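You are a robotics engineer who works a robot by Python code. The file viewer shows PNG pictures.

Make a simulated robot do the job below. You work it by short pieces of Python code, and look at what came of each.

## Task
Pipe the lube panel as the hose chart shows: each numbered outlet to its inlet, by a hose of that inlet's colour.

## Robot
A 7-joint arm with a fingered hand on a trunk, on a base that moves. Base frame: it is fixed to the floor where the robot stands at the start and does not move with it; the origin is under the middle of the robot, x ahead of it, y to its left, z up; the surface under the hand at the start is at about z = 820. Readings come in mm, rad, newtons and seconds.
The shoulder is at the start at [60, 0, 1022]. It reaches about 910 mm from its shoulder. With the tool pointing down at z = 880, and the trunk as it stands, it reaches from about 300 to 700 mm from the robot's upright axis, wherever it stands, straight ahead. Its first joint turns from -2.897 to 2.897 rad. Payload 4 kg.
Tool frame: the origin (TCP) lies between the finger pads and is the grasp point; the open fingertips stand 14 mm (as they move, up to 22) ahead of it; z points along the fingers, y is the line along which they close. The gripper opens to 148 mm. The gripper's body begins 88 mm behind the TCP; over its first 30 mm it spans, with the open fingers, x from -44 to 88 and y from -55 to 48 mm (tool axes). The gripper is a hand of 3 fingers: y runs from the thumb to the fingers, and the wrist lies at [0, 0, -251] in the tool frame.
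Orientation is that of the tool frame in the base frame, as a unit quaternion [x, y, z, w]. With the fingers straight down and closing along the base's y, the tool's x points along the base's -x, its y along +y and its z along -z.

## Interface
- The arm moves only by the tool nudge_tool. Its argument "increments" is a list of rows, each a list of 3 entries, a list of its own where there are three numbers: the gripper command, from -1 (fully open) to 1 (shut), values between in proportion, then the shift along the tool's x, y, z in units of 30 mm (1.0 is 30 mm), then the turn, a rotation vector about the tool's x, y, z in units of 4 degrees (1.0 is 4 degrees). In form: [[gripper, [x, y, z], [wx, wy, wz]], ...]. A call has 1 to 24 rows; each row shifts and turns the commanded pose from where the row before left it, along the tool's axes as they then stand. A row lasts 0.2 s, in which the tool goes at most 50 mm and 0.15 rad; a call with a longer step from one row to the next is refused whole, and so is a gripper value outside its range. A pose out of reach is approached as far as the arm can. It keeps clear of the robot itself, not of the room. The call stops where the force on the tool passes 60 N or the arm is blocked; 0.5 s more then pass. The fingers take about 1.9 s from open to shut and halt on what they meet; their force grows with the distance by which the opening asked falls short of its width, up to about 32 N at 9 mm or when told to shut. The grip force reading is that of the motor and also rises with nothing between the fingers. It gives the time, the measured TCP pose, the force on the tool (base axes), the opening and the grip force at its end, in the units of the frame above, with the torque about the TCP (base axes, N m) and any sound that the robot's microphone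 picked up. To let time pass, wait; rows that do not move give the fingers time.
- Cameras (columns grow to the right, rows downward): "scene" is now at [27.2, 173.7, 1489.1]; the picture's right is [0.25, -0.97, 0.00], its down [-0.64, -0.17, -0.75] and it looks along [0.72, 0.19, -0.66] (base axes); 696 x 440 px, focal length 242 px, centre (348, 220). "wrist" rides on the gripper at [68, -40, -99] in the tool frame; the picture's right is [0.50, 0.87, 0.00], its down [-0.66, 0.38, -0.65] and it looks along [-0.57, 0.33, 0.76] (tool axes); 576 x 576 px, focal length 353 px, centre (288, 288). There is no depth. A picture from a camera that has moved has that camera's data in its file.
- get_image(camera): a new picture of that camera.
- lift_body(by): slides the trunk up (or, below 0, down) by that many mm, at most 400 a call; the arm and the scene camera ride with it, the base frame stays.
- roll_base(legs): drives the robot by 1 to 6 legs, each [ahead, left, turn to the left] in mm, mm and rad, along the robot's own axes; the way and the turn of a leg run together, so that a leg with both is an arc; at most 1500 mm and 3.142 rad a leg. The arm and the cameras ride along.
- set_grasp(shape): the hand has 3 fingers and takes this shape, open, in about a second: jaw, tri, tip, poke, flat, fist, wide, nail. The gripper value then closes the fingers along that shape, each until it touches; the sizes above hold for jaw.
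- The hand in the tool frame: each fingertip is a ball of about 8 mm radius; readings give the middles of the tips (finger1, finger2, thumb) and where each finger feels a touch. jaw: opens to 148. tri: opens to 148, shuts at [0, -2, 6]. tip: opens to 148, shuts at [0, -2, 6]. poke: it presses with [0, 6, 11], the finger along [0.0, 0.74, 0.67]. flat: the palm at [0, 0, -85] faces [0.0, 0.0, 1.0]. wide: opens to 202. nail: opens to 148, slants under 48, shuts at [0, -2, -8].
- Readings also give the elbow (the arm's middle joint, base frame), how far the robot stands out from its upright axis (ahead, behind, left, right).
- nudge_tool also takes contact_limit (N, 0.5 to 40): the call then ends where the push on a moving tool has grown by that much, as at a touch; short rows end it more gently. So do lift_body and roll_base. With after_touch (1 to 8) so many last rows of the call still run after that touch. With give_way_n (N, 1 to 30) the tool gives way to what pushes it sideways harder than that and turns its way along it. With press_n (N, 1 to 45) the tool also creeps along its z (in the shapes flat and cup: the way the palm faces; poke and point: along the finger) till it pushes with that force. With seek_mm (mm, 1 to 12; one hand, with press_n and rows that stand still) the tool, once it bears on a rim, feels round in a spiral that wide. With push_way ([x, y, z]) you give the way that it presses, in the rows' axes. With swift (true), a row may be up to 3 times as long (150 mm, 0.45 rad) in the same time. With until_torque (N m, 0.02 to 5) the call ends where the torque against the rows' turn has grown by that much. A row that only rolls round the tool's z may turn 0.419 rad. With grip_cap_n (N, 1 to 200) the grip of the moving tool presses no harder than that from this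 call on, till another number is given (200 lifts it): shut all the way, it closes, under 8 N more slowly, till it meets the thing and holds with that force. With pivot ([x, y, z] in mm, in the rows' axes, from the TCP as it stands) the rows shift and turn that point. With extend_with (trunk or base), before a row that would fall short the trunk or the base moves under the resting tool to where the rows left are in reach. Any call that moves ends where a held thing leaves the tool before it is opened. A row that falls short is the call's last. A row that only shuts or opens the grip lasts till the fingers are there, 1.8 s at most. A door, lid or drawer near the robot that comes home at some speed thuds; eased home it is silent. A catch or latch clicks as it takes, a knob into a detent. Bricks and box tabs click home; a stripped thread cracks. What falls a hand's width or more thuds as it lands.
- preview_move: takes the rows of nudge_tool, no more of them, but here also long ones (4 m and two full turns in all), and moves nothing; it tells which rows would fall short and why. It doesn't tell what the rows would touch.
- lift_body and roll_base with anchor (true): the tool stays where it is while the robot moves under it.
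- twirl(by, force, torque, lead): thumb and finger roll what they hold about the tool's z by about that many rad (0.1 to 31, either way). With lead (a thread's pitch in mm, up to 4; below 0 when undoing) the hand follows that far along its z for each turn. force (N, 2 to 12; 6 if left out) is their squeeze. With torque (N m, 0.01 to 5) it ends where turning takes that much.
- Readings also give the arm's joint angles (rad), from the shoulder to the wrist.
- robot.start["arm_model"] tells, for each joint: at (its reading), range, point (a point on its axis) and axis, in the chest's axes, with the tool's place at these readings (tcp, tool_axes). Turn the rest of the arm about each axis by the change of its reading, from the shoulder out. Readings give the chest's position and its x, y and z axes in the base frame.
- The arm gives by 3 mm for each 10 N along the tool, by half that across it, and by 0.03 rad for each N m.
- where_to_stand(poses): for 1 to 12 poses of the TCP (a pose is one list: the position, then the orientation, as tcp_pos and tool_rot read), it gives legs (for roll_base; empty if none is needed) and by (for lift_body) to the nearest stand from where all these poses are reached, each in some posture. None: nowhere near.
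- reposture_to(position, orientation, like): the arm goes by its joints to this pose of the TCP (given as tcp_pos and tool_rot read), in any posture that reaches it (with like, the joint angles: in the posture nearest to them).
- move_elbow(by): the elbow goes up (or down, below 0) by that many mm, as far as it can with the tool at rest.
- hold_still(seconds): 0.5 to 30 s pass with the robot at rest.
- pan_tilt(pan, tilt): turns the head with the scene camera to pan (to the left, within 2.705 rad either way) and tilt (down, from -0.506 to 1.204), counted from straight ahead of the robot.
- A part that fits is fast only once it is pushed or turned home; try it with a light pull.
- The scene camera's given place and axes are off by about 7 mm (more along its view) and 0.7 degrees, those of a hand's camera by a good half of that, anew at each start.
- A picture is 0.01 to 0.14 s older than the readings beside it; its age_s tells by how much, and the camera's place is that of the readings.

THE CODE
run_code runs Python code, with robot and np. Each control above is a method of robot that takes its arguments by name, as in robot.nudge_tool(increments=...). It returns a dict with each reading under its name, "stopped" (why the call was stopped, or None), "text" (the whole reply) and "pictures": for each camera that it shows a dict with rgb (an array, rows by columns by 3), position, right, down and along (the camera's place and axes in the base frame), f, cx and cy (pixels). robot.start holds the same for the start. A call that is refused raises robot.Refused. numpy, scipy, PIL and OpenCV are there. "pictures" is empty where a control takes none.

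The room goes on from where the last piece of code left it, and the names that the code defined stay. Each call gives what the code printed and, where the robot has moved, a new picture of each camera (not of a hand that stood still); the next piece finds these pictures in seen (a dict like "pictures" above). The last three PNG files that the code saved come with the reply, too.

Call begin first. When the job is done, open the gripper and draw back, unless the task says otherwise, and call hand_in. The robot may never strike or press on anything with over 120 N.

Request:
begin()

```text
The code runs in /workdir/runs/start0.
time: 0.0
tcp_pos: [346.3, -78.1, 1102.3]
tool_rot: [0.0, 1.0, 0.0, 0.0]
ft_force: [-0.9, 0.6, -0.4]
moment: [0.05, -0.01, -0.02]
grip_width: 148.0
finger_force: 0.1
shape: jaw
fingertips: [[71.9, 41.1, 5.4], [-71.5, 41.1, 6.0], [-0.6, -81.5, 4.8]]
joint angles: [-0.66, -0.283, -0.733, 1.895, -0.188, 1.459, -1.604]
elbow: [23.1, -62.7, 1353.1]
trunk travel left (down, up): [-457.0, 133.0]
robot x, y, heading: [-1.5, 2.2, -0.001]
stands out: [429.0, 285.0, 339.0, 261.0]
chest position: [-0.2, -1.8, 1021.7]
chest axes: [[1.0, 0.0, 0.0], [0.0, 1.0, 0.0], [0.0, 0.0, 1.0]]
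head pan, tilt: [0.255, 0.724]
at 0 s; pictures: scene, wrist
```

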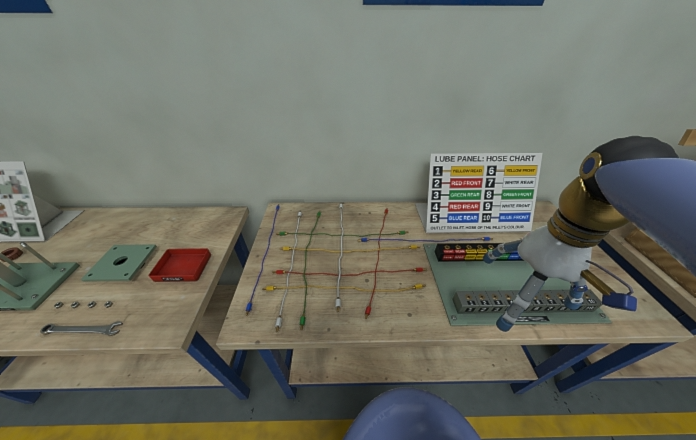

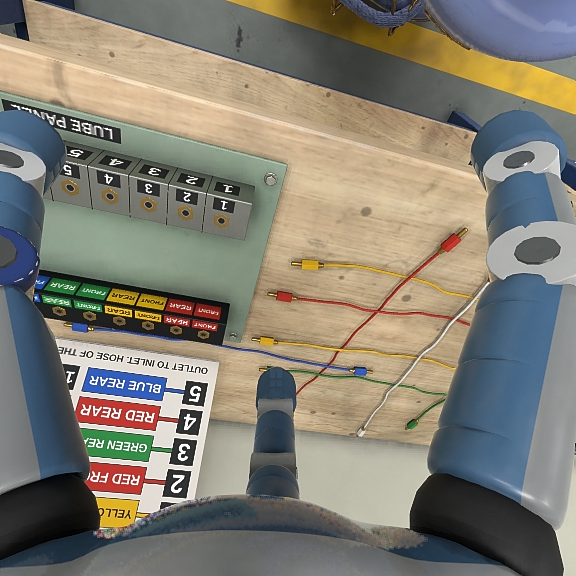

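```python
from PIL import Image
print(robot.start.keys())
print(robot.start['arm_model'])
for k,v in robot.start['pictures'].items():
    print(k,{a:b for a,b in v.items() if a!='rgb'})
im=Image.fromarray(robot.start['pictures']['scene']['rgb'])
im.crop((220,140,660,360)).resize((1760,880),Image.LANCZOS).save('a.png')
```

```text
dict_keys(['stopped', 'text', 'time', 'tcp_pos', 'tool_rot', 'ft_force', 'moment', 'grip_width', 'finger_force', 'shape', 'fingertips', 'joint angles', 'elbow', 'trunk travel left (down, up)', 'robot x, y, heading', 'stands out', 'chest position', 'chest axes', 'head pan, tilt', 'pictures', 'arm_model'])
{'at': [-0.65921, -0.28187, -0.73304, 1.89613, -0.1885, 1.45962, -1.60326], 'range': [[-2.86234, 2.86234], [-1.46608, 2.05949], [-2.56563, 2.56563], [0.03491, 2.56563], [-2.86234, 2.86234], [-2.00713, 2.00713], [-3.00197, 3.00197]], 'point': [[60.0, 0.0, -161.7], [60.0, 0.0, 0.2], [37.8, -17.2, 97.2], [21.6, -60.8, 331.1], [128.1, -71.1, 355.2], [346.5, -78.2, 330.8], [346.5, -78.2, 260.8]], 'axis': [[0.0, 0.0, -1.0], [-0.6125, 0.7905, 0.0], [-0.2199, -0.1704, 0.9605], [0.0529, 0.9811, 0.1862], [0.9933, -0.0325, -0.1111], [0.0327, 0.9995, 0.0], [-0.0001, 0.0, -1.0]], 'slides': [False, False, False, False, False, False, False], 'tcp': [346.5, -78.2, 80.1], 'tool_axes': [[-1.0, 0.0002, 0.0001], [0.0002, 1.0, 0.0], [-0.0001, 0.0, -1.0]]}
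scene {'position': array([  27.2,  173.7, 1489.1]), 'right': array([ 0.2522, -0.9677,  0.    ]), 'down': array([-0.641 , -0.1671, -0.7491]), 'along': array([ 0.7249,  0.1889, -0.6625]), 'f': 242.2, 'cx': 348.0, 'cy': 220.0, 'age_s': 0.114}
wrist {'position': array([ 277.9, -117.6, 1201.6]), 'right': array([-0.4993,  0.8664,  0.0009]), 'down': array([0.656 , 0.3773, 0.6538]), 'along': array([ 0.5661,  0.327 , -0.7567]), 'f': 353.1, 'cx': 288.0, 'cy': 288.0, 'age_s': 0.114}
at 0 s; pictures: a.png
```

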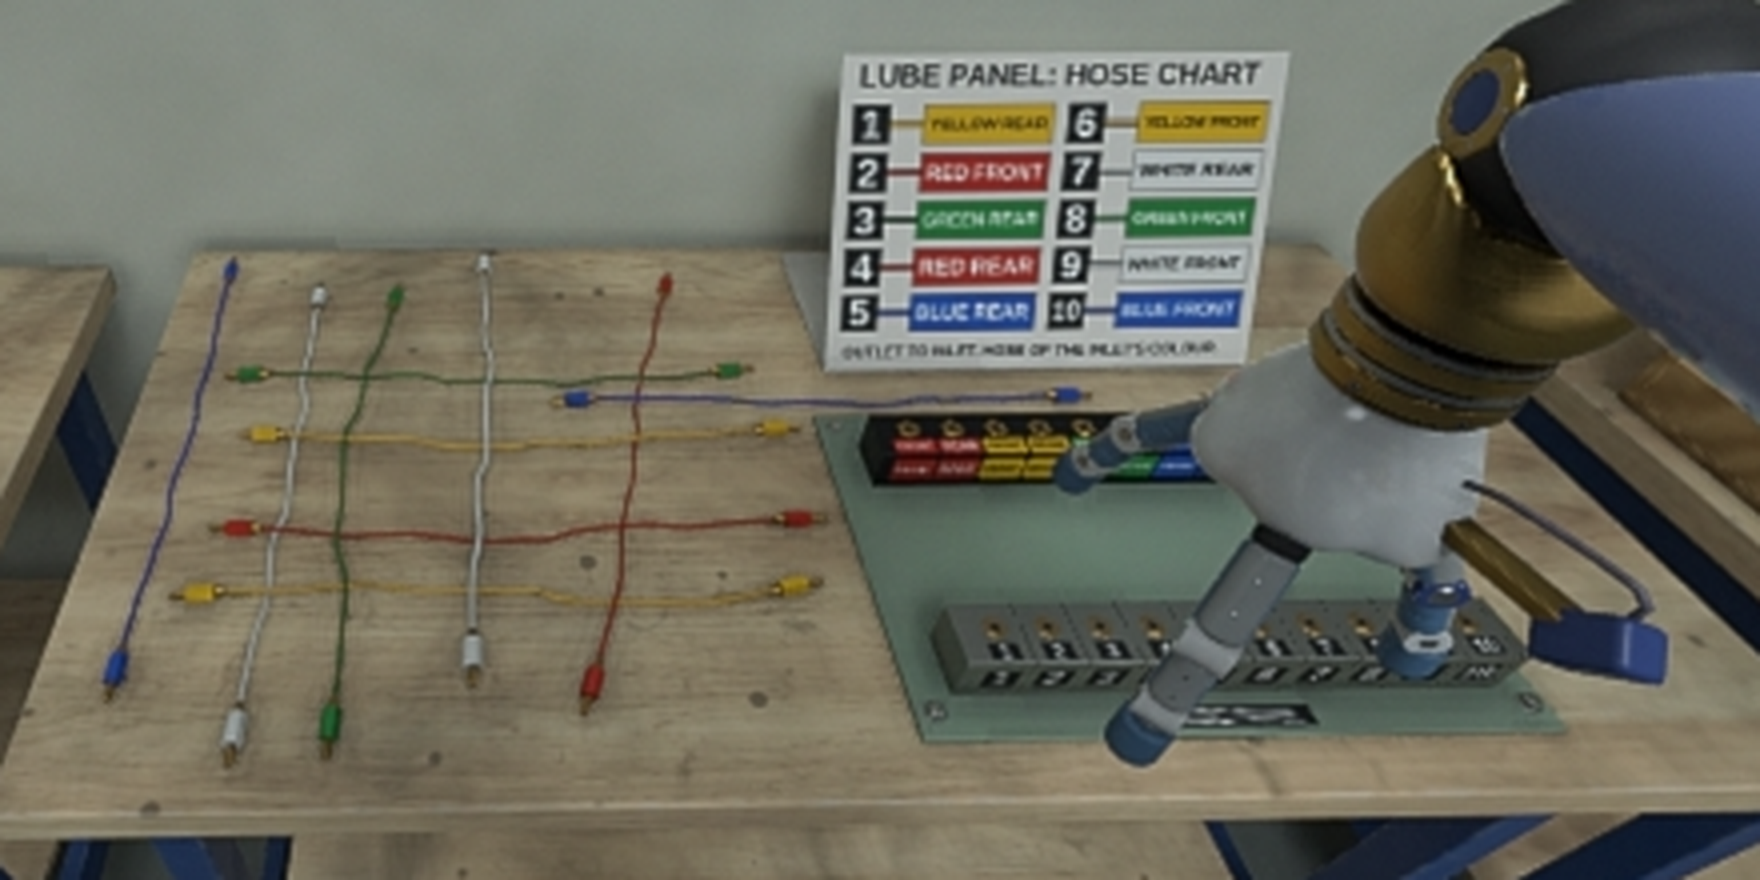

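```python
import cv2
from scipy.spatial.transform import Rotation as Rot
np.set_printoptions(precision=2,suppress=True,linewidth=160)
def ray(p,u,v):
    d=p['along']+p['right']*(u-p['cx'])/p['f']+p['down']*(v-p['cy'])/p['f']
    return np.array(p['position'],float),d/np.linalg.norm(d)
def onz(p,u,v,z):
    o,d=ray(p,u,v); return o+d*(z-o[2])/d[2]
def proj(p,X):
    d=np.array(X,float)-p['position']
    z=d@p['along']
    return np.array([p['cx']+p['f']*(d@p['right'])/z,p['cy']+p['f']*(d@p['down'])/z])
def tri(rs):
    A=np.zeros((3,3));b=np.zeros(3)
    for o,d in rs:
        M=np.eye(3)-np.outer(d,d);A+=M;b+=M@o
    X=np.linalg.solve(A,b)
    return X,[float(np.linalg.norm(np.cross(X-o,d))) for o,d in rs]
S0=robot.start['pictures']['scene'];W0=robot.start['pictures']['wrist']
def sc(u,v,z=825): return onz(S0,220+u/4,140+v/4,z)
for n,(u,v) in dict(blueA0=(115,668),blueA1=(232,268),whA0=(233,728),whA1=(319,296),grA0=(329,722),grA1=(396,294),whB0=(472,652),whB1=(484,262),redA0=(592,683),redA1=(665,284),
  grB0=(248,374),grB1=(729,370),blB0=(577,399),blB1=(1067,395),yA0=(264,434),yA1=(775,428),rB0=(238,528),rB1=(797,519),yB0=(199,593),yB1=(796,584),
  tab0=(0,815),tab1=(1760,795),tab2=(195,250),tab3=(1320,245),pl0=(922,742),pl1=(1562,730),pl2=(812,417),ch0=(828,370),ch1=(1247,362)).items():
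    print(n,sc(u,v))
print(tri([ray(S0,220+993/4,140+628/4),ray(W0,221,221)]))
print(tri([ray(S0,220+908/4,140+429/4),ray(W0,203,336)]))
print(tri([ray(S0,220+592/4,140+683/4),ray(W0,451,242)]))
print(tri([ray(S0,220+796/4,140+584/4),ray(W0,311,265)]))
Image.fromarray(W0['rgb']).resize((1152,1152),Image.LANCZOS).save('a.png')
```

```text
blueA0 [306.15 548.26 825.  ]
blueA1 [759.73 683.33 825.  ]
whA0 [286.82 443.43 825.  ]
whA1 [739.35 571.6  825.  ]
grA0 [307.81 379.99 825.  ]
grA1 [763.16 493.4  825.  ]
whB0 [384.69 297.67 825.  ]
whB1 [840.04 417.63 825.  ]
redA0 [383.16 206.36 825.  ]
redA1 [852.32 217.94 825.  ]
grB0 [612.27 591.71 825.  ]
grB1 [735.95 139.15 825.  ]
blB0 [660.06 274.98 825.  ]
blB1 [ 782.79 -175.09  825.  ]
yA0 [544.67 542.58 825.  ]
yA1 [669.85  91.42 825.  ]
rB0 [443.37 517.89 825.  ]
rB1 [570.14  67.87 825.  ]
yB0 [379.01 519.18 825.  ]
yB1 [505.49  66.18 825.  ]
tab0 [195.  564.4 825. ]
tab1 [ 501.52 -561.23  825.  ]
tab2 [778.98 738.73 825.  ]
tab3 [1109.15 -491.21  825.  ]
pl0 [398.22 -23.37 825.  ]
pl1 [ 520.07 -457.25  825.  ]
pl2 [692.48  58.9  825.  ]
ch0 [760.36  45.49 825.  ]
ch1 [ 876.18 -354.26  825.  ]
(array([503.62, -79.37, 827.88]), [1.5860017929751067, 1.5860017929749675])
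(array([693.81, -25.03, 837.11]), [4.776310012852198, 4.776310012852397])
(array([397.9 , 207.72, 797.66]), [0.0812743847535379, 0.08127438475365113])
(array([523.62,  62.26, 800.63]), [0.46722413322938644, 0.46722413322946965])
at 0 s; pictures: a.png
```

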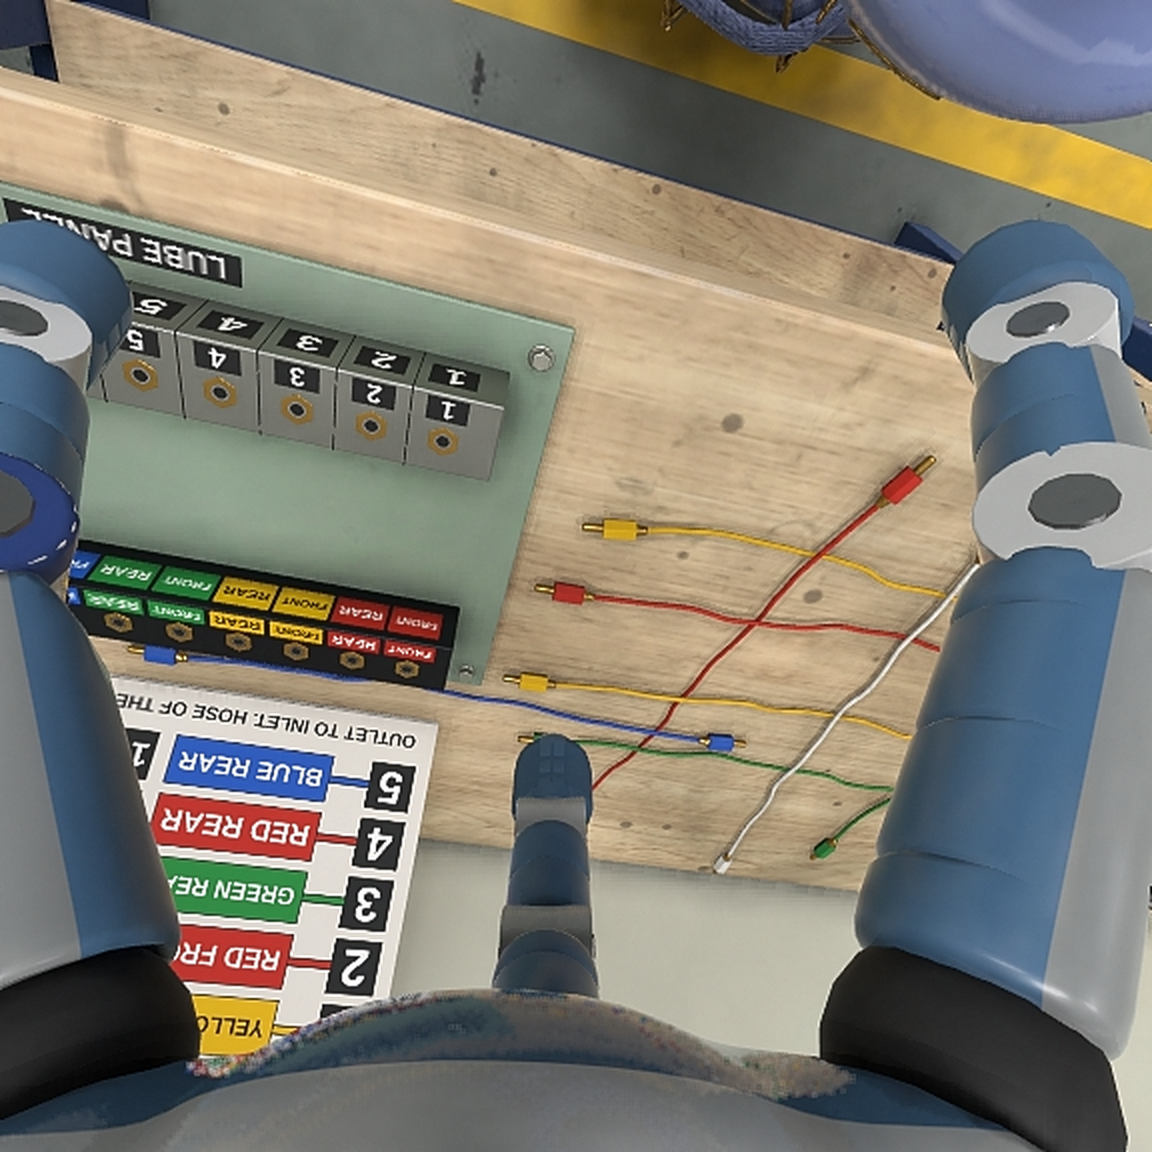

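```python
Z=[0,0,0]
tiles=[]
for sh in ['jaw','tri','tip','nail']:
    r=robot.set_grasp(shape=sh)
    print(sh,r['fingertips'])
    for g in [0.0,0.5,0.7,0.85,1.0]:
        r=robot.nudge_tool(increments=[[g,Z,Z]]*2)
        print('  ',g,r['grip_width'],r['finger_force'],r['fingertips'],r['time'])
        if g in (0.7,1.0):
            tiles.append(r['pictures']['wrist']['rgb'] if 'wrist' in r['pictures'] else robot.get_image(camera='wrist')['pictures']['wrist']['rgb'])
print(r['text'])
Image.fromarray(np.vstack([np.hstack(tiles[0::2]),np.hstack(tiles[1::2])])).save('a.png')
```

```text
jaw [[71.9, 41.1, 5.4], [-71.5, 41.1, 6.0], [-0.6, -81.5, 4.8]]
   0.0 73.1 0.1 [[38.7, 21.8, 6.0], [-39.0, 21.5, 6.3], [-0.2, -44.9, 6.9]] 3.1
   0.5 37.3 0.0 [[22.4, 13.4, 5.5], [-21.7, 13.4, 6.3], [0.7, -26.1, 5.8]] 4.8
   0.7 21.5 0.0 [[15.5, 8.9, 4.5], [-17.0, 9.8, 4.5], [-0.6, -17.9, 5.1]] 6.2
   0.85 10.7 0.0 [[11.5, 6.3, 4.7], [-10.4, 6.5, 4.4], [0.1, -12.8, 6.5]] 7.2
   1.0 0.0 31.7 [[4.6, 2.9, 5.6], [-5.3, 2.6, 4.9], [0.5, -4.8, 5.4]] 8.2
tri [[63.5, 35.8, 9.3], [-63.1, 35.8, 9.1], [0.0, -74.8, 7.3]]
   0.0 73.0 0.1 [[37.8, 21.9, 5.6], [-37.8, 21.9, 6.7], [0.2, -45.2, 6.1]] 11.4
   0.5 35.6 0.0 [[22.8, 13.1, 6.0], [-23.3, 13.3, 5.9], [0.2, -26.0, 5.4]] 13.1
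   0.7 22.1 0.1 [[14.3, 9.0, 5.2], [-14.4, 7.2, 5.0], [0.0, -17.6, 4.5]] 14.2
   0.85 12.0 0.0 [[10.8, 5.7, 6.5], [-11.3, 6.3, 5.4], [-0.1, -13.6, 5.0]] 15.3
   1.0 0.0 31.7 [[5.8, 2.4, 4.9], [-5.3, 3.0, 6.8], [-0.3, -4.6, 4.2]] 16.6
tip [[63.7, 36.6, 8.9], [-62.0, 36.1, 10.3], [-1.1, -76.2, 8.0]]
   0.0 73.1 0.1 [[40.1, 23.3, 5.4], [-39.0, 23.2, 6.2], [0.5, -44.9, 5.5]] 20.2
   0.5 36.3 0.1 [[21.9, 12.6, 6.1], [-21.8, 12.8, 5.5], [0.1, -25.8, 5.3]] 21.9
   0.7 22.2 0.1 [[16.2, 8.9, 5.8], [-16.6, 9.4, 5.9], [-0.2, -19.3, 6.3]] 23.1
   0.85 10.7 0.0 [[6.7, 3.8, 4.0], [-7.6, 3.8, 3.2], [0.5, -9.6, 3.9]] 24.1
   1.0 0.1 32.5 [[4.0, 3.2, 6.6], [-5.2, 2.6, 5.6], [-0.5, -5.1, 4.7]] 25.4
nail [[63.1, 36.6, 9.0], [-63.6, 37.5, 9.2], [-0.4, -78.0, 8.0]]
   0.0 72.8 0.0 [[37.7, 21.6, 5.8], [-39.0, 22.2, 6.3], [0.0, -46.1, 5.7]] 28.9
   0.5 35.4 0.1 [[23.0, 13.1, -7.5], [-22.4, 13.2, -8.0], [0.1, -26.8, -8.2]] 30.3
   0.7 20.9 0.1 [[15.9, 9.0, -7.6], [-15.9, 10.3, -8.4], [0.1, -19.1, -8.0]] 31.8
   0.85 10.9 0.1 [[12.5, 6.8, -8.7], [-10.6, 6.9, -7.4], [-0.1, -12.7, -8.5]] 33.0
   1.0 0.1 32.1 [[5.4, 4.3, -7.7], [-5.3, 3.4, -7.7], [-0.8, -5.0, -6.8]] 34.2
time: 34.2
tcp_pos: [346.3, -78.2, 1102.3]
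tool_rot: [0.0, 1.0, 0.0, 0.0]
ft_force: [-0.6, 0.7, -1.3]
mean force: [-0.03, 0.04, -0.03]
moment: [0.03, -0.01, 0.0]
grip_width: 0.1
finger_force: 32.1
shape: nail
fingertips: [[5.4, 4.3, -7.7], [-5.3, 3.4, -7.7], [-0.8, -5.0, -6.8]]
joint angles: [-0.66, -0.283, -0.733, 1.895, -0.188, 1.459, -1.604]
elbow: [23.1, -62.7, 1353.1]
joints allow a turn about the tool's z of: [4.712, -2.269]
trunk travel left (down, up): [-457.0, 133.0]
robot x, y, heading: [-1.5, 2.2, -0.001]
stands out: [404.0, 285.0, 339.0, 261.0]
chest position: [-0.2, -1.8, 1021.7]
chest axes: [[1.0, 0.0, 0.0], [0.0, 1.0, 0.0], [0.0, 0.0, 1.0]]
head pan, tilt: [0.255, 0.724]
at 34 s; pictures: scene, wrist
```

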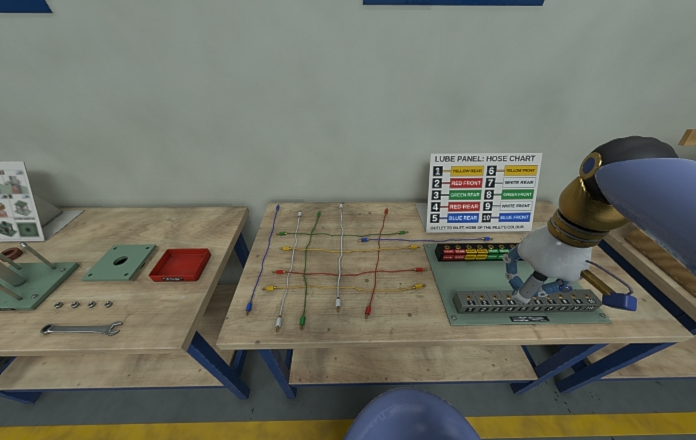

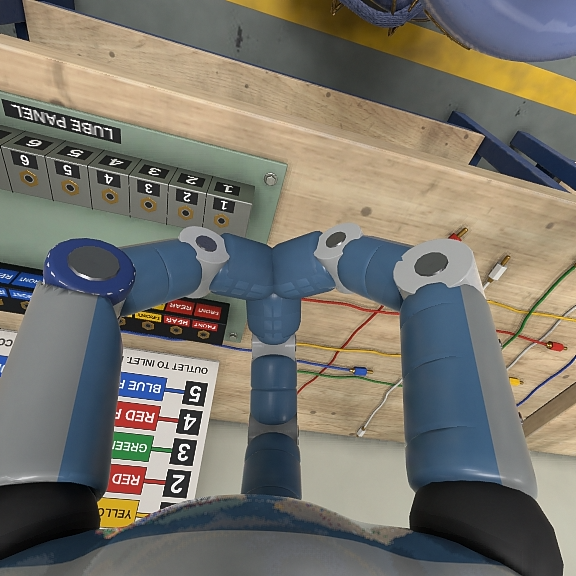

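View /workdir/runs/start0/a.png

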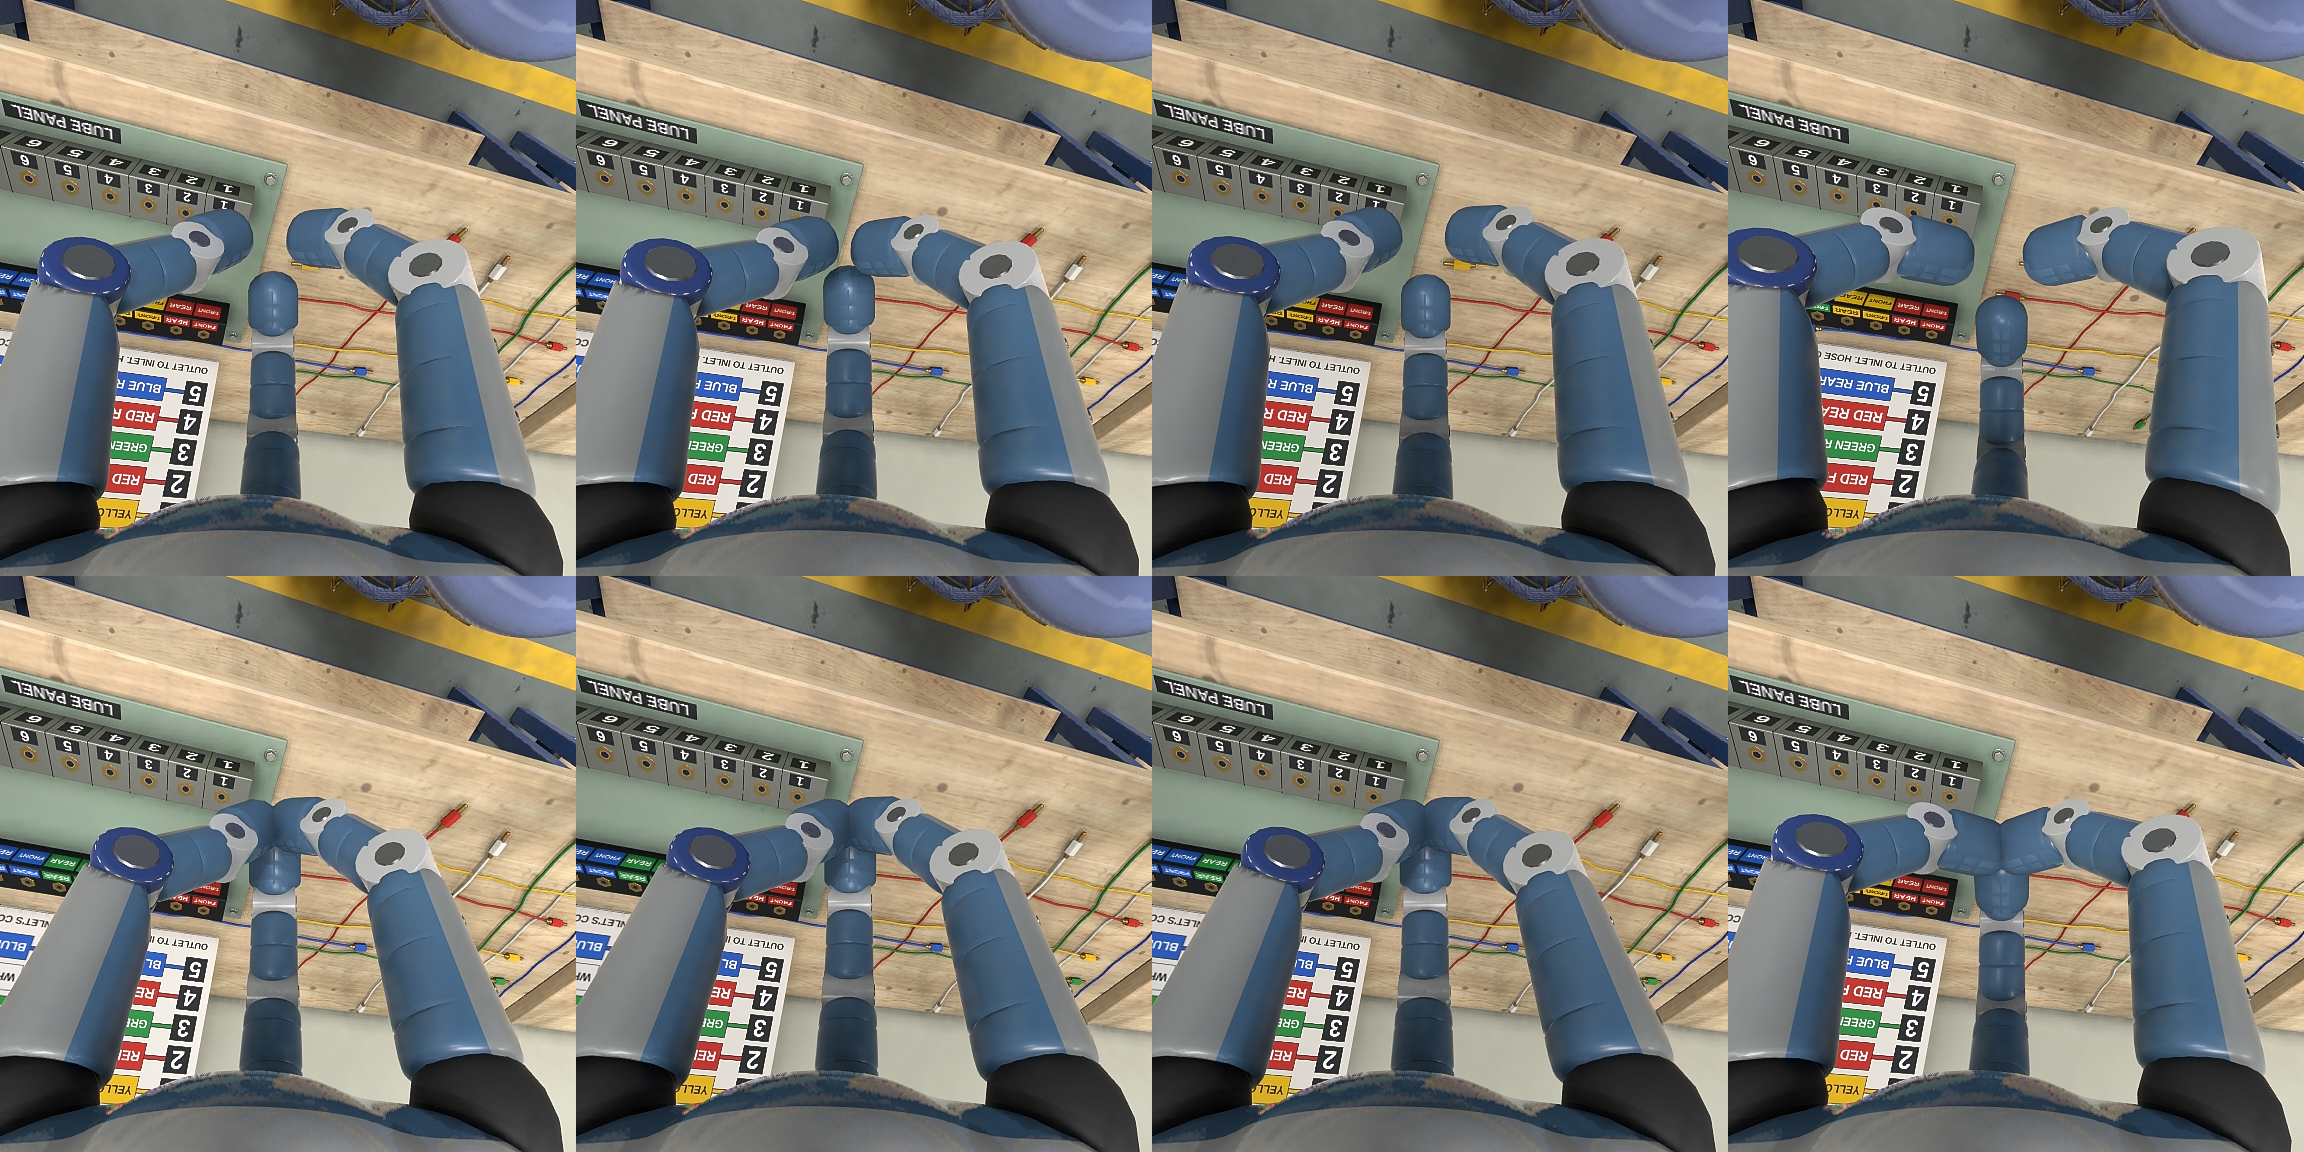

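```python
import os,pickle
class St: pass
st=St(); st.r=r; st.g=1.0; st.log=[]
def upd(r):
    st.r=r
    if r.get('stopped'): print('STOPPED:',r['stopped'])
    for l in r['text'].split('\n'):
        if any(w in l.lower() for w in ['sound','click','thud','heard','short','touch','slid','left the']): print('  >>',l)
    return r
def pose():
    return np.array(st.r['tcp_pos'],float),Rot.from_quat(st.r['tool_rot']).as_matrix()
def rows_between(p0,R0,p1,R1,g,step=25.,rstep=0.08,n=None):
    rv=Rot.from_matrix(R0.T@R1).as_rotvec()
    if n is None: n=max(1,int(np.ceil(np.linalg.norm(p1-p0)/step)),int(np.ceil(np.linalg.norm(rv)/rstep)))
    rows=[];R=R0.copy()
    dR=Rot.from_rotvec(rv/n).as_matrix()
    for i in range(n):
        rows.append([float(g),(R.T@(p1-p0)/n/30).tolist(),(rv/n/np.radians(4)).tolist()])
        R=R@dR
    return rows
def run_rows(rows,**kw):
    for i in range(0,len(rows),24):
        r=upd(robot.nudge_tool(increments=rows[i:i+24],**kw))
        if r['stopped']: break
    return r
def move(p1,R1=None,g=None,step=25.,rstep=0.08,**kw):
    p0,R0=pose()
    if R1 is None: R1=R0
    if g is not None: st.g=g
    p1=np.array(p1,float)
    r=run_rows(rows_between(p0,R0,p1,R1,st.g,step,rstep),**kw)
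    p,R=pose()
    e=np.linalg.norm(p-p1); a=np.degrees(Rot.from_matrix(R.T@R1).magnitude())
    if e>2.5 or a>1.5: print('move err',p-p1,round(a,2))
    return r
def grip(g,n=2,**kw):
    st.g=g
    return upd(robot.nudge_tool(increments=[[g,Z,Z]]*n,**kw))
def gw(w): return 1-2*w/148.
def pic(cam='wrist'):
    r=robot.get_image(camera=cam); p=dict(r['pictures'][cam])
    P,R=pose(); p['tcp']=P;p['R']=R
    return p
def Rdown(yaw):
    return Rot.from_euler('z',yaw,degrees=True).as_matrix()@np.diag([-1.,1,-1])
def save(img,name='a.png',scale=1):
    im=Image.fromarray(np.ascontiguousarray(img))
    if scale!=1: im=im.resize((int(im.width*scale),int(im.height*scale)),Image.LANCZOS)
    im.save(name)
def info():
    r=st.r
    print({k:r[k] for k in ['time','tcp_pos','tool_rot','ft_force','grip_width','finger_force','fingertips','joint angles','elbow']})
upd(robot.set_grasp(shape='jaw')); st.g=-1
r=move([480,60,960],Rdown(0)); info()
r=move([523,62,860],Rdown(0)); info()
P1=pic()
print(robot.get_image(camera='wrist').keys())
save(P1['rgb'],'b.png',2)
```

```text
{'time': 37.8, 'tcp_pos': [480.6, 59.1, 958.5], 'tool_rot': [0.0, 1.0, -0.001, -0.001], 'ft_force': [-0.1, -0.4, 0.3], 'grip_width': 146.7, 'finger_force': 0.1, 'fingertips': [[70.7, 41.2, 6.1], [-70.2, 41.2, 6.2], [-0.5, -82.0, 6.3]], 'joint angles': [-0.681, 0.325, -0.653, 1.813, 0.22, 1.08, -1.621], 'elbow': [182.1, 68.8, 1330.2]}
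{'time': 39.2, 'tcp_pos': [522.6, 62.7, 861.3], 'tool_rot': [0.0, 1.0, 0.0, -0.001], 'ft_force': [-0.5, -0.1, 0.3], 'grip_width': 146.7, 'finger_force': 0.0, 'fingertips': [[70.7, 41.2, 6.1], [-70.2, 41.2, 6.2], [-0.5, -82.0, 6.3]], 'joint angles': [-0.564, 0.586, -0.569, 1.765, 0.387, 0.908, -1.744], 'elbow': [249.3, 100.8, 1286.8]}
dict_keys(['stopped', 'text', 'taken', 'pictures'])
at 39 s; pictures: scene, wrist, b.png
```

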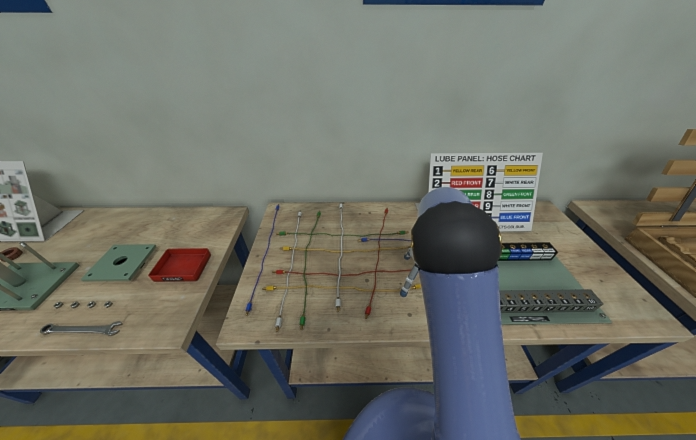

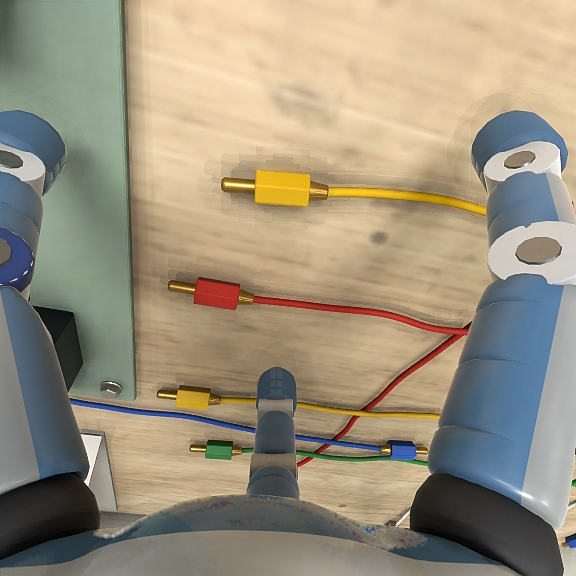

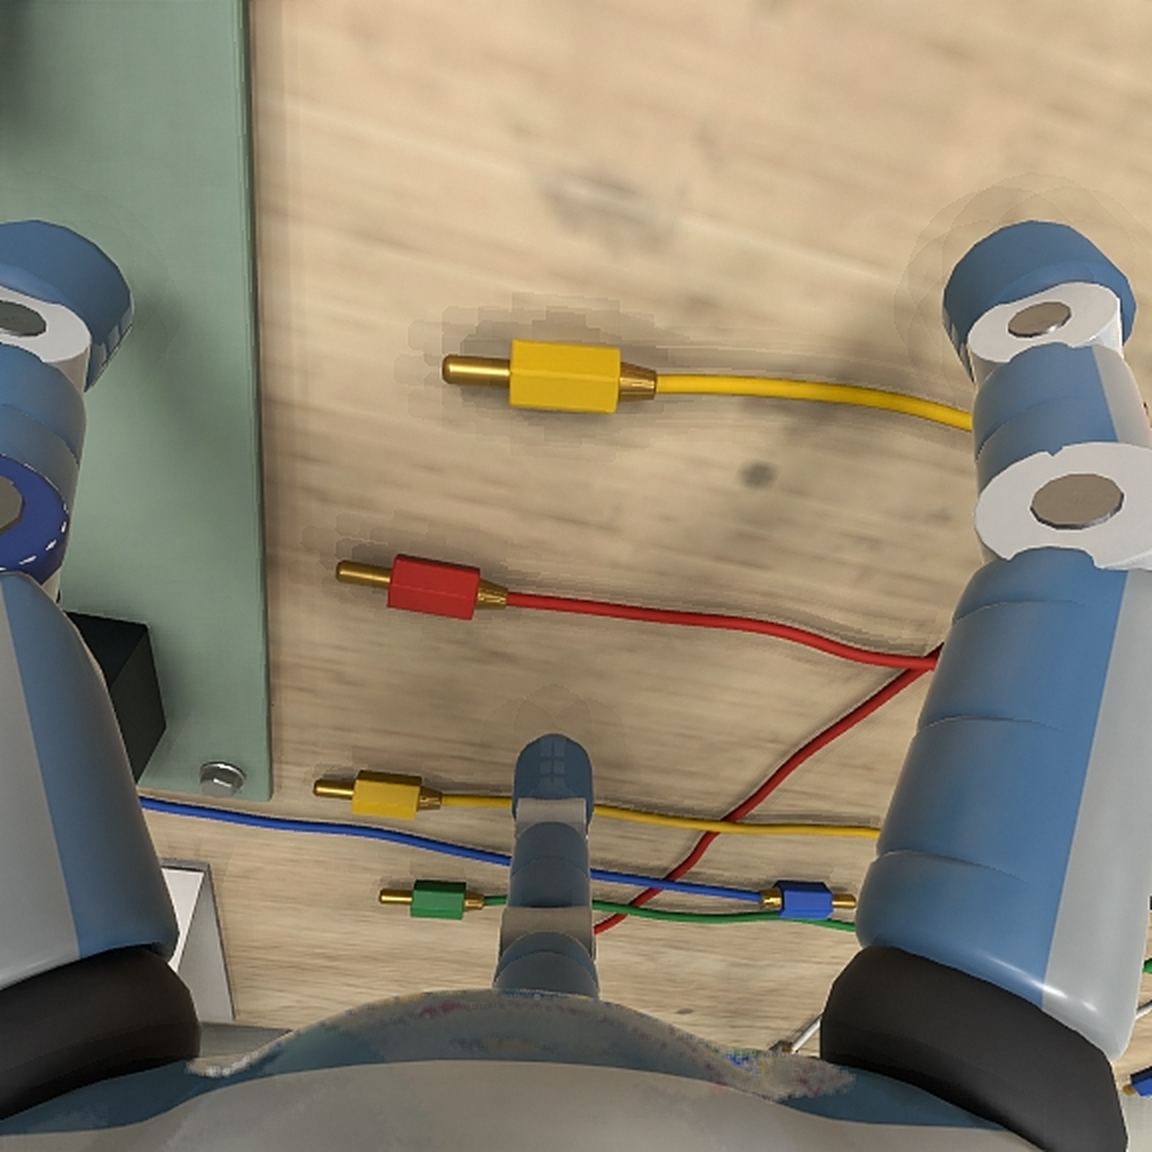

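```python
views={'p1':P1}
save(P1['rgb'][150:330,150:360],'c.png',6)
move([523,62,930],Rdown(0))
specs={'a':([560,-120,930],0),'b':([600,-300,930],0),'c':([620,-300,930],-45),'d':([580,-150,930],-90),'e':([600,-250,930],60)}
for k,(p,y) in specs.items():
    move(p,Rdown(y)); upd(robot.hold_still(seconds=0.5)); views[k]=pic(); print(k,st.r['joint angles'],st.r['tool_rot'])
save(np.vstack([np.hstack([views[k]['rgb'] for k in 'abc']),np.hstack([views[k]['rgb'] for k in ['d','e','p1']])]),'b.png')
```

```text
a [-0.176, 0.627, -0.616, 1.477, 0.38, 1.155, -2.073] [0.0, 1.0, 0.0, 0.001]
b [0.302, 0.983, -0.548, 0.794, 0.454, 1.452, -2.257] [0.0, 1.0, 0.0, 0.001]
c [0.323, 1.11, -0.661, 0.546, 0.579, 1.587, -1.438] [0.38, 0.925, -0.001, -0.003]
d [-0.222, 0.791, -0.867, 1.33, 0.6, 1.285, -0.658] [0.707, 0.708, 0.001, 0.002]
e [0.475, 0.815, 0.077, 1.005, -0.052, 1.319, -3.018] [-0.497, 0.868, -0.001, 0.003]
at 59 s; pictures: scene, wrist, c.png, b.png
```

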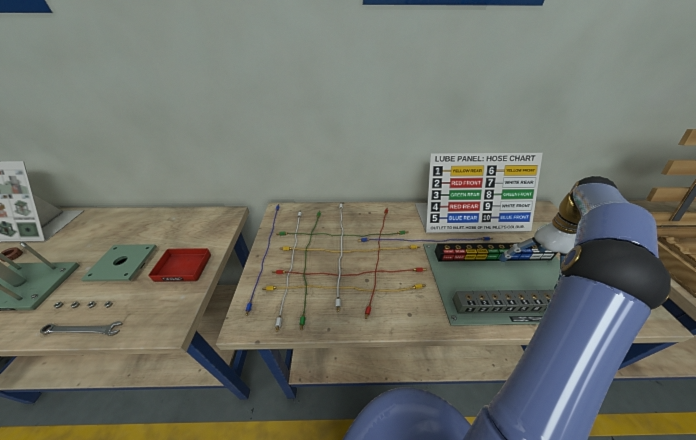

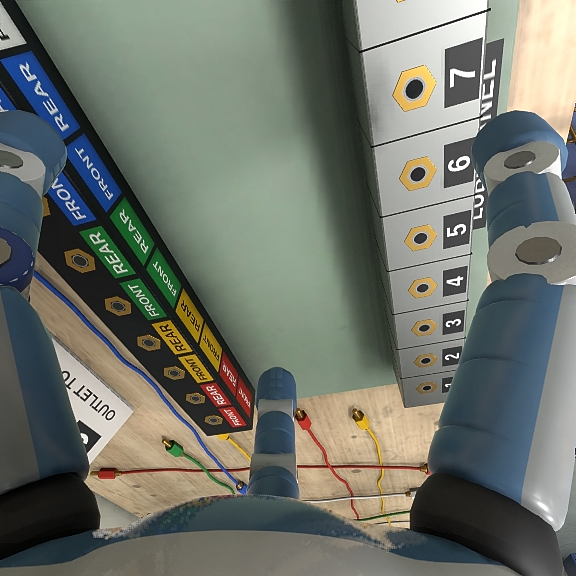

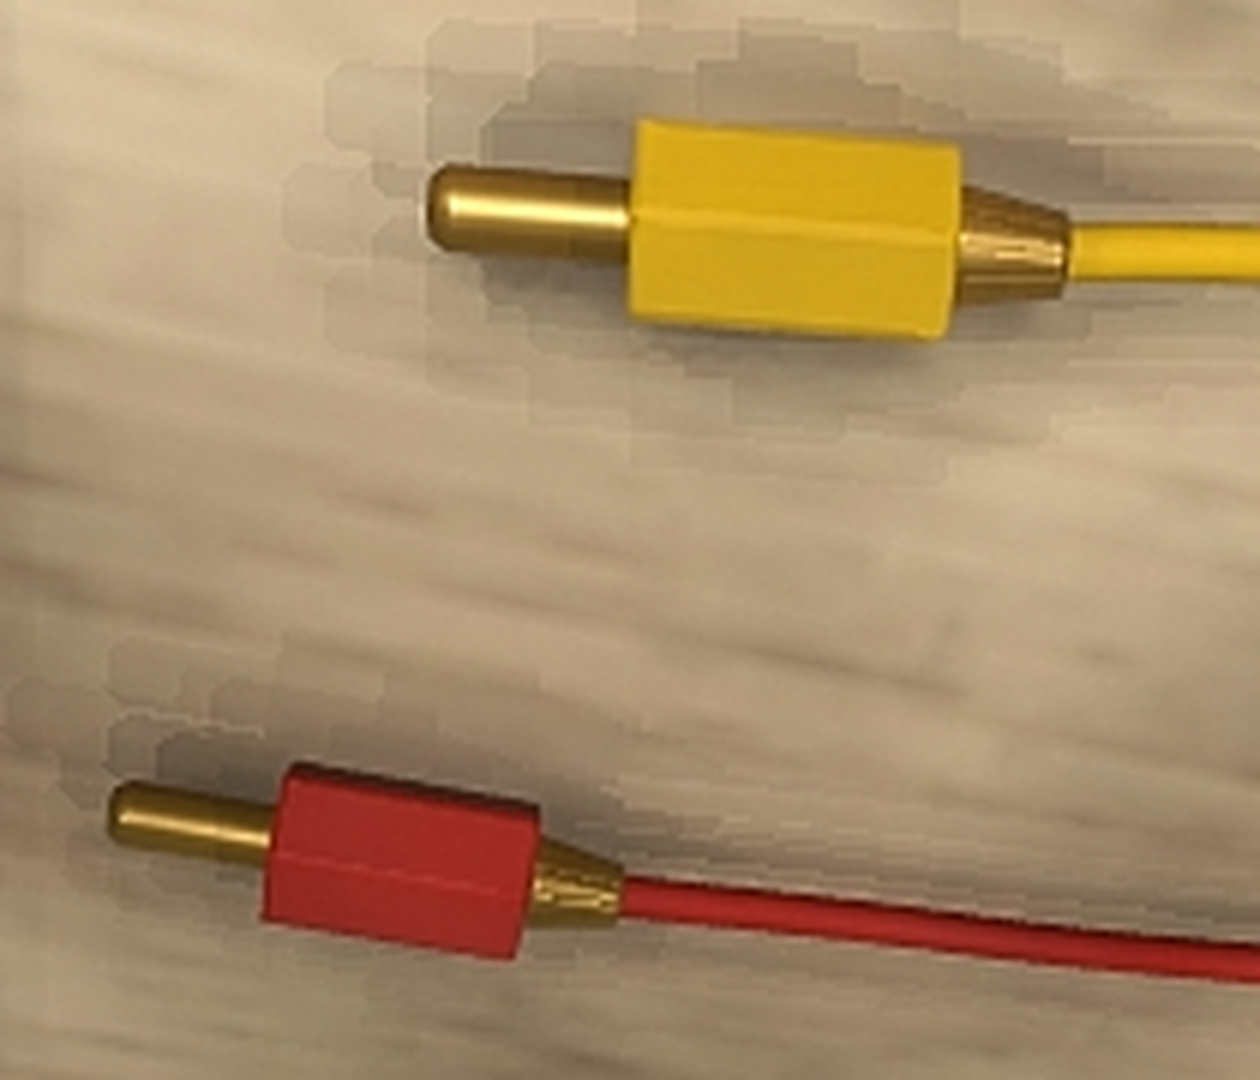

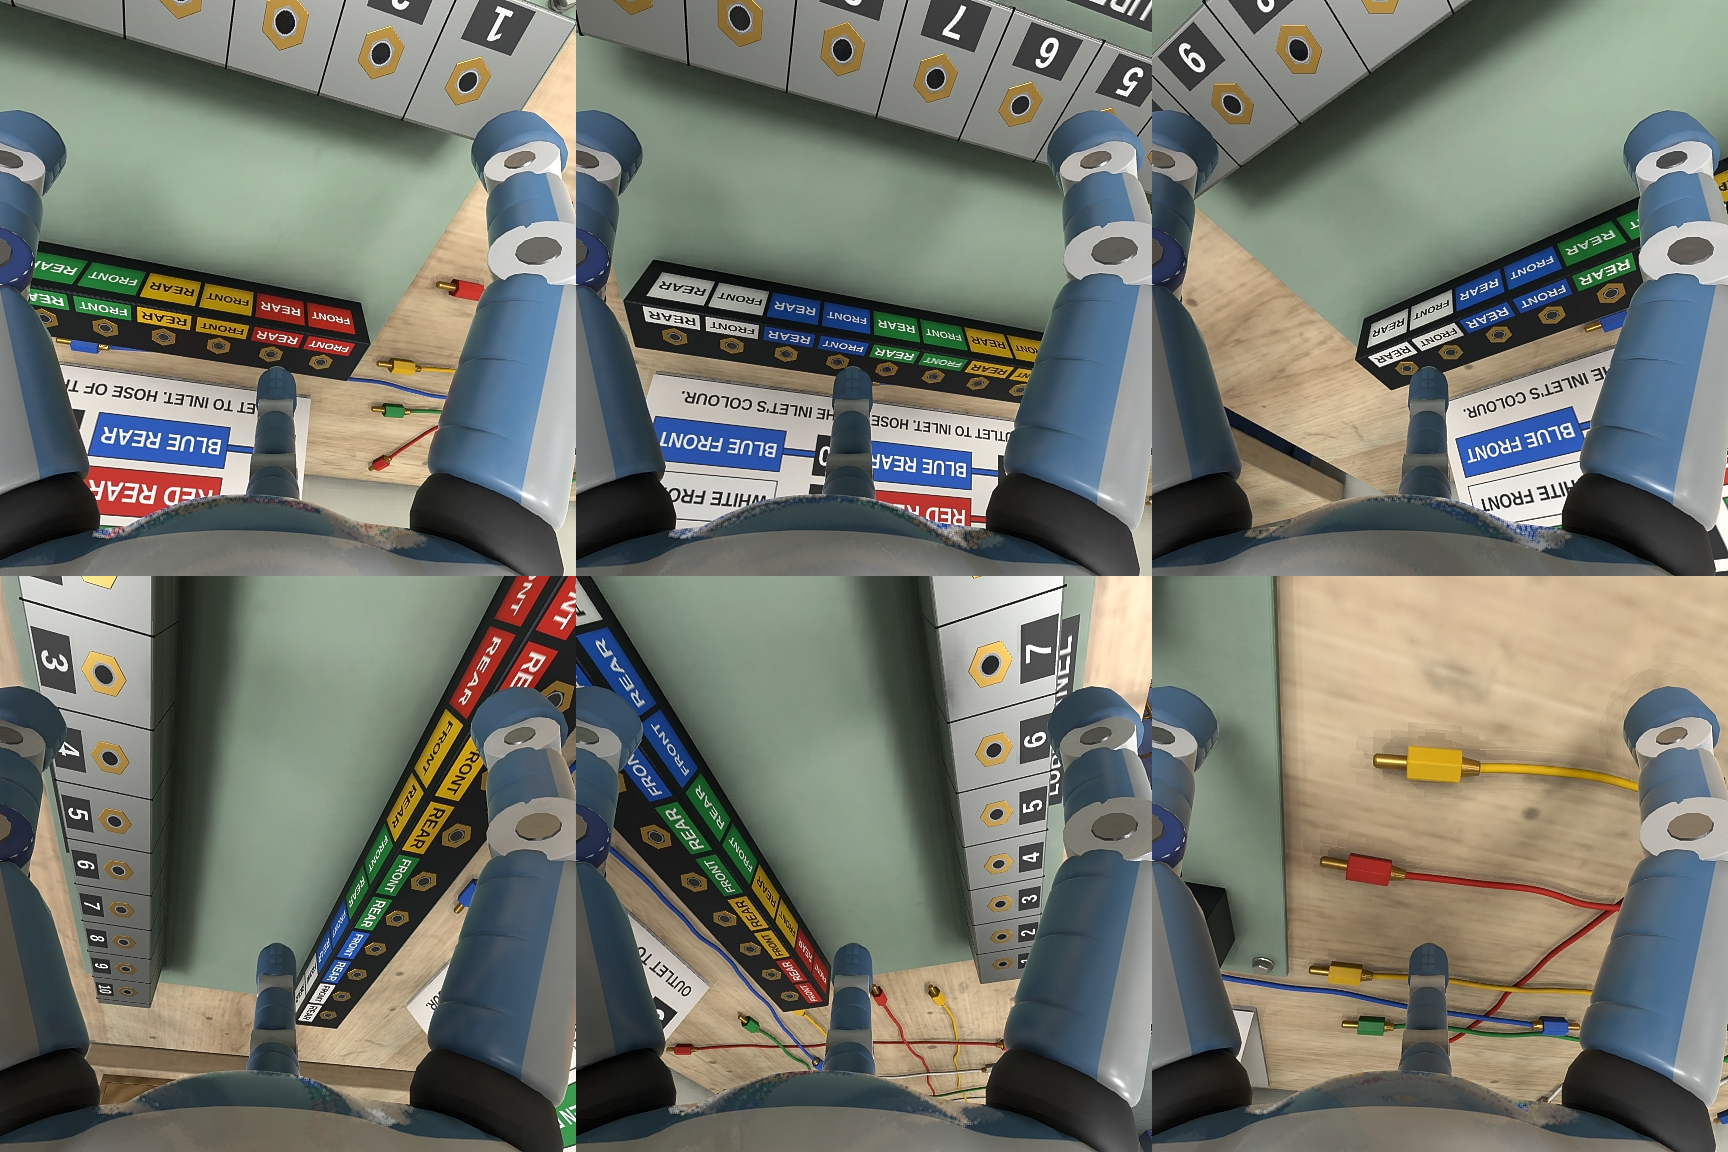

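```python
from scipy.optimize import least_squares
obs={'a':{'o1':(467,81),'o2':(381,53),'o3':(285,21),'i1':(319,362),'i2':(270,354),'i3':(219,346),'i4':(163,337),'i5':(105,328)},
'b':{'o6':(1020-576,104),'o7':(935-576,78),'o8':(842-576,49),'o9':(739-576,18),'i10':(673-576,338),'i9':(731-576,345),'i8':(785-576,354),'i6':(887-576,369),'i5':(933-576,376),'i4':(977-576,383)},
'c':{'o9':(1232-1152,104),'o8':(1299-1152,49),'i9':(1450-1152,352),'i8':(1498-1152,335),'i7':(1552-1152,315),'i6':(1611-1152,293)},
'd':{'o3':(103,674-576),'o4':(110,757-576),'o5':(115,820-576),'o6':(118,870-576),'o7':(121,910-576),'o8':(124,942-576),'o9':(126,969-576),'o10':(127,991-576),'i4':(456,835-576),'i5':(423,881-576),'i6':(397,918-576),'i7':(375,948-576),'i8':(357,974-576),'i9':(341,996-576),'i10':(328,1015-576)},
'e':{'o7':(414,89),'o6':(418,174),'o5':(421,238),'o4':(423,288),'o3':(425,328),'o2':(426,360),'o1':(427,388),'i5':(80,260),'i4':(118,306),'i3':(149,342),'i2':(175,373),'i1':(196,398)}}
obs['e']={'o7':(414,89),'o6':(418,174),'o5':(421,238),'o4':(423,288),'o3':(425,328),'o2':(426,360),'o1':(427,388),'i6':(80,260),'i5':(118,306),'i4':(149,342),'i3':(175,373),'i2':(196,398),'i1':(214,420)}
def refine_socket(p,uv,rad):
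    im=p['rgb'].astype(float); u,v=uv
    for it in range(2):
        x0,y0=int(max(0,u-rad)),int(max(0,v-rad)); sub=im[y0:int(v+rad+1),x0:int(u+rad+1)]
        s=sub.sum(2)+1
        m=((sub[...,0]-sub[...,2])/s>0.09)&(sub[...,0]>55)&(sub[...,1]>0.6*sub[...,0])&(sub[...,2]>0.22*sub[...,0])
        n,lab,stt,cen=cv2.connectedComponentsWithStats(m.astype(np.uint8))
        if n<2: return None
        best=None
        for i in range(1,n):
            if stt[i,4]<15: continue
            pts=np.argwhere(lab==i)[:,::-1].astype(np.int32)
            h=cv2.convexHull(pts); mm=np.zeros(m.shape,np.uint8); cv2.fillConvexPoly(mm,h,1)
            c=np.argwhere(mm).mean(0)[::-1]+[x0,y0]
            d=np.linalg.norm(c-[u,v])
            if best is None or d<best[0]: best=(d,c)
        if best is None: return None
        u,v=best[1]
    return np.array([u+0.5,v+0.5])
robs=[]
for k,o in obs.items():
    for n,uv in o.items():
        c=refine_socket(views[k],uv,32 if (n[0]=='o' and uv[1]<200) else 18)
        if c is None or np.linalg.norm(c-uv)>2.5: print('skip',k,n,uv,c); continue
        robs.append((k,n,c))
def camfix(p,x):
    q=dict(p); Rc=np.array([p['right'],p['down'],p['along']]).T
    U,_,Vt=np.linalg.svd(Rc); Rc=U@Vt
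    q['position']=p['position']+Rc@x[:3]
    Rc=Rc@Rot.from_rotvec(x[3:6]).as_matrix()
    q['right'],q['down'],q['along']=Rc.T
    return q
def sockpos(y,n):
    a=y[0]; e=np.array([np.sin(a),-np.cos(a),0])
    k=int(n[1:])-1
    return (y[1:4]+e*k*y[4]) if n[0]=='o' else (y[5:8]+e*k*y[8])
def res(x):
    return np.concatenate([proj(camfix(views[k],x[:6]),sockpos(x[6:],n))-c for k,n,c in robs])
x0=np.array([0,0,0,0,0,0,0.265,503,-79,828,36,693,-25,828,36.])
s=least_squares(res,x0,loss='soft_l1',f_scale=0.5)
print(s.x[:3],np.degrees(s.x[3:6]),np.degrees(s.x[6]),s.x[7:],np.sqrt(np.mean(res(s.x)**2)))
for (k,n,c),e in zip(robs,res(s.x).reshape(-1,2)): print(k,n,e,end='; ')
CAM=s.x[:6].copy(); SOCK=s.x[6:].copy()
for k,p in views.items():
    Rc=np.array([p['right'],p['down'],p['along']]).T
    print(k,p['R'].T@(p['position']-p['tcp']),np.degrees(Rot.from_matrix(p['R'].T@Rc).as_rotvec()))
```

```text
skip b o9 (163, 18) [164.69  21.02]
[   4.27  130.19 -153.11] [-0.06  0.44  0.13] 15.562172303922543 [ 476.71  -74.7  1064.67   38.45  662.23  -23.55 1064.32   38.41] 0.6052018594268053
a o1 [-0.64  0.05]; a o2 [-0.16  0.4 ]; a o3 [ 0.5  -1.04]; a i1 [-0.36 -0.54]; a i2 [-0.11 -0.48]; a i3 [ 0.02 -0.34]; a i4 [-0.03 -0.33]; a i5 [ 0.6  -0.22]; b o6 [ 1.24 -0.62]; b o7 [ 0.72 -0.62]; b o8 [ 0.26 -0.7 ]; b i10 [-0.41  0.63]; b i9 [-0.31  0.55]; b i8 [-0.15  0.6 ]; b i6 [0.19 0.63]; b i5 [0.29 0.6 ]; b i4 [0.43 0.76]; c o9 [-0.6   0.71]; c o8 [-0.54  0.27]; c i9 [0.09 0.44]; c i8 [0.11 0.57]; c i7 [0.16 0.45]; c i6 [0.1  0.55]; d o3 [0.74 1.18]; d o4 [0.61 0.15]; d o5 [ 0.44 -0.24]; d o6 [ 0.5  -0.29]; d o7 [ 0.37 -0.36]; d o8 [ 0.09 -0.29]; d o9 [ 0.21 -0.12]; d o10 [0.26 0.15]; d i4 [-2.74 -1.09]; d i5 [-1.9  -1.02]; d i6 [-1.14 -1.16]; d i7 [-0.72 -0.94]; d i8 [-0.52 -1.04]; d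 i9 [-0.24 -0.76]; d i10 [-0.05 -0.65]; e o7 [-0.52  0.14]; e o6 [-0.16  0.02]; e o5 [0.01 0.2 ]; e o4 [0.16 0.21]; e o3 [0.41 0.24]; e o2 [0.42 0.38]; e o1 [0.5  0.41]; e i6 [-0.47 -0.07]; e i5 [-0.33 -0.06]; e i4 [-0.4   0.06]; e i3 [-0.32  0.1 ]; e i2 [-0.14  0.25]; e i1 [-0.05  0.23]; p1 [  69.1   -40.2  -100.56] [-37.03 -21.32  57.38]
a [ 68.8  -38.6  -98.84] [-37.01 -21.35  57.36]
b [ 68.21 -40.4  -97.44] [-37.01 -21.43  57.33]
c [ 66.9  -41.04 -99.31] [-37.17 -21.6   57.35]
d [  69.31  -39.27 -101.27] [-36.83 -21.43  57.53]
e [ 68.71 -38.37 -98.41] [-37.16 -21.46  57.51]
at 59 s; pictures: none, as the robot has not moved
```

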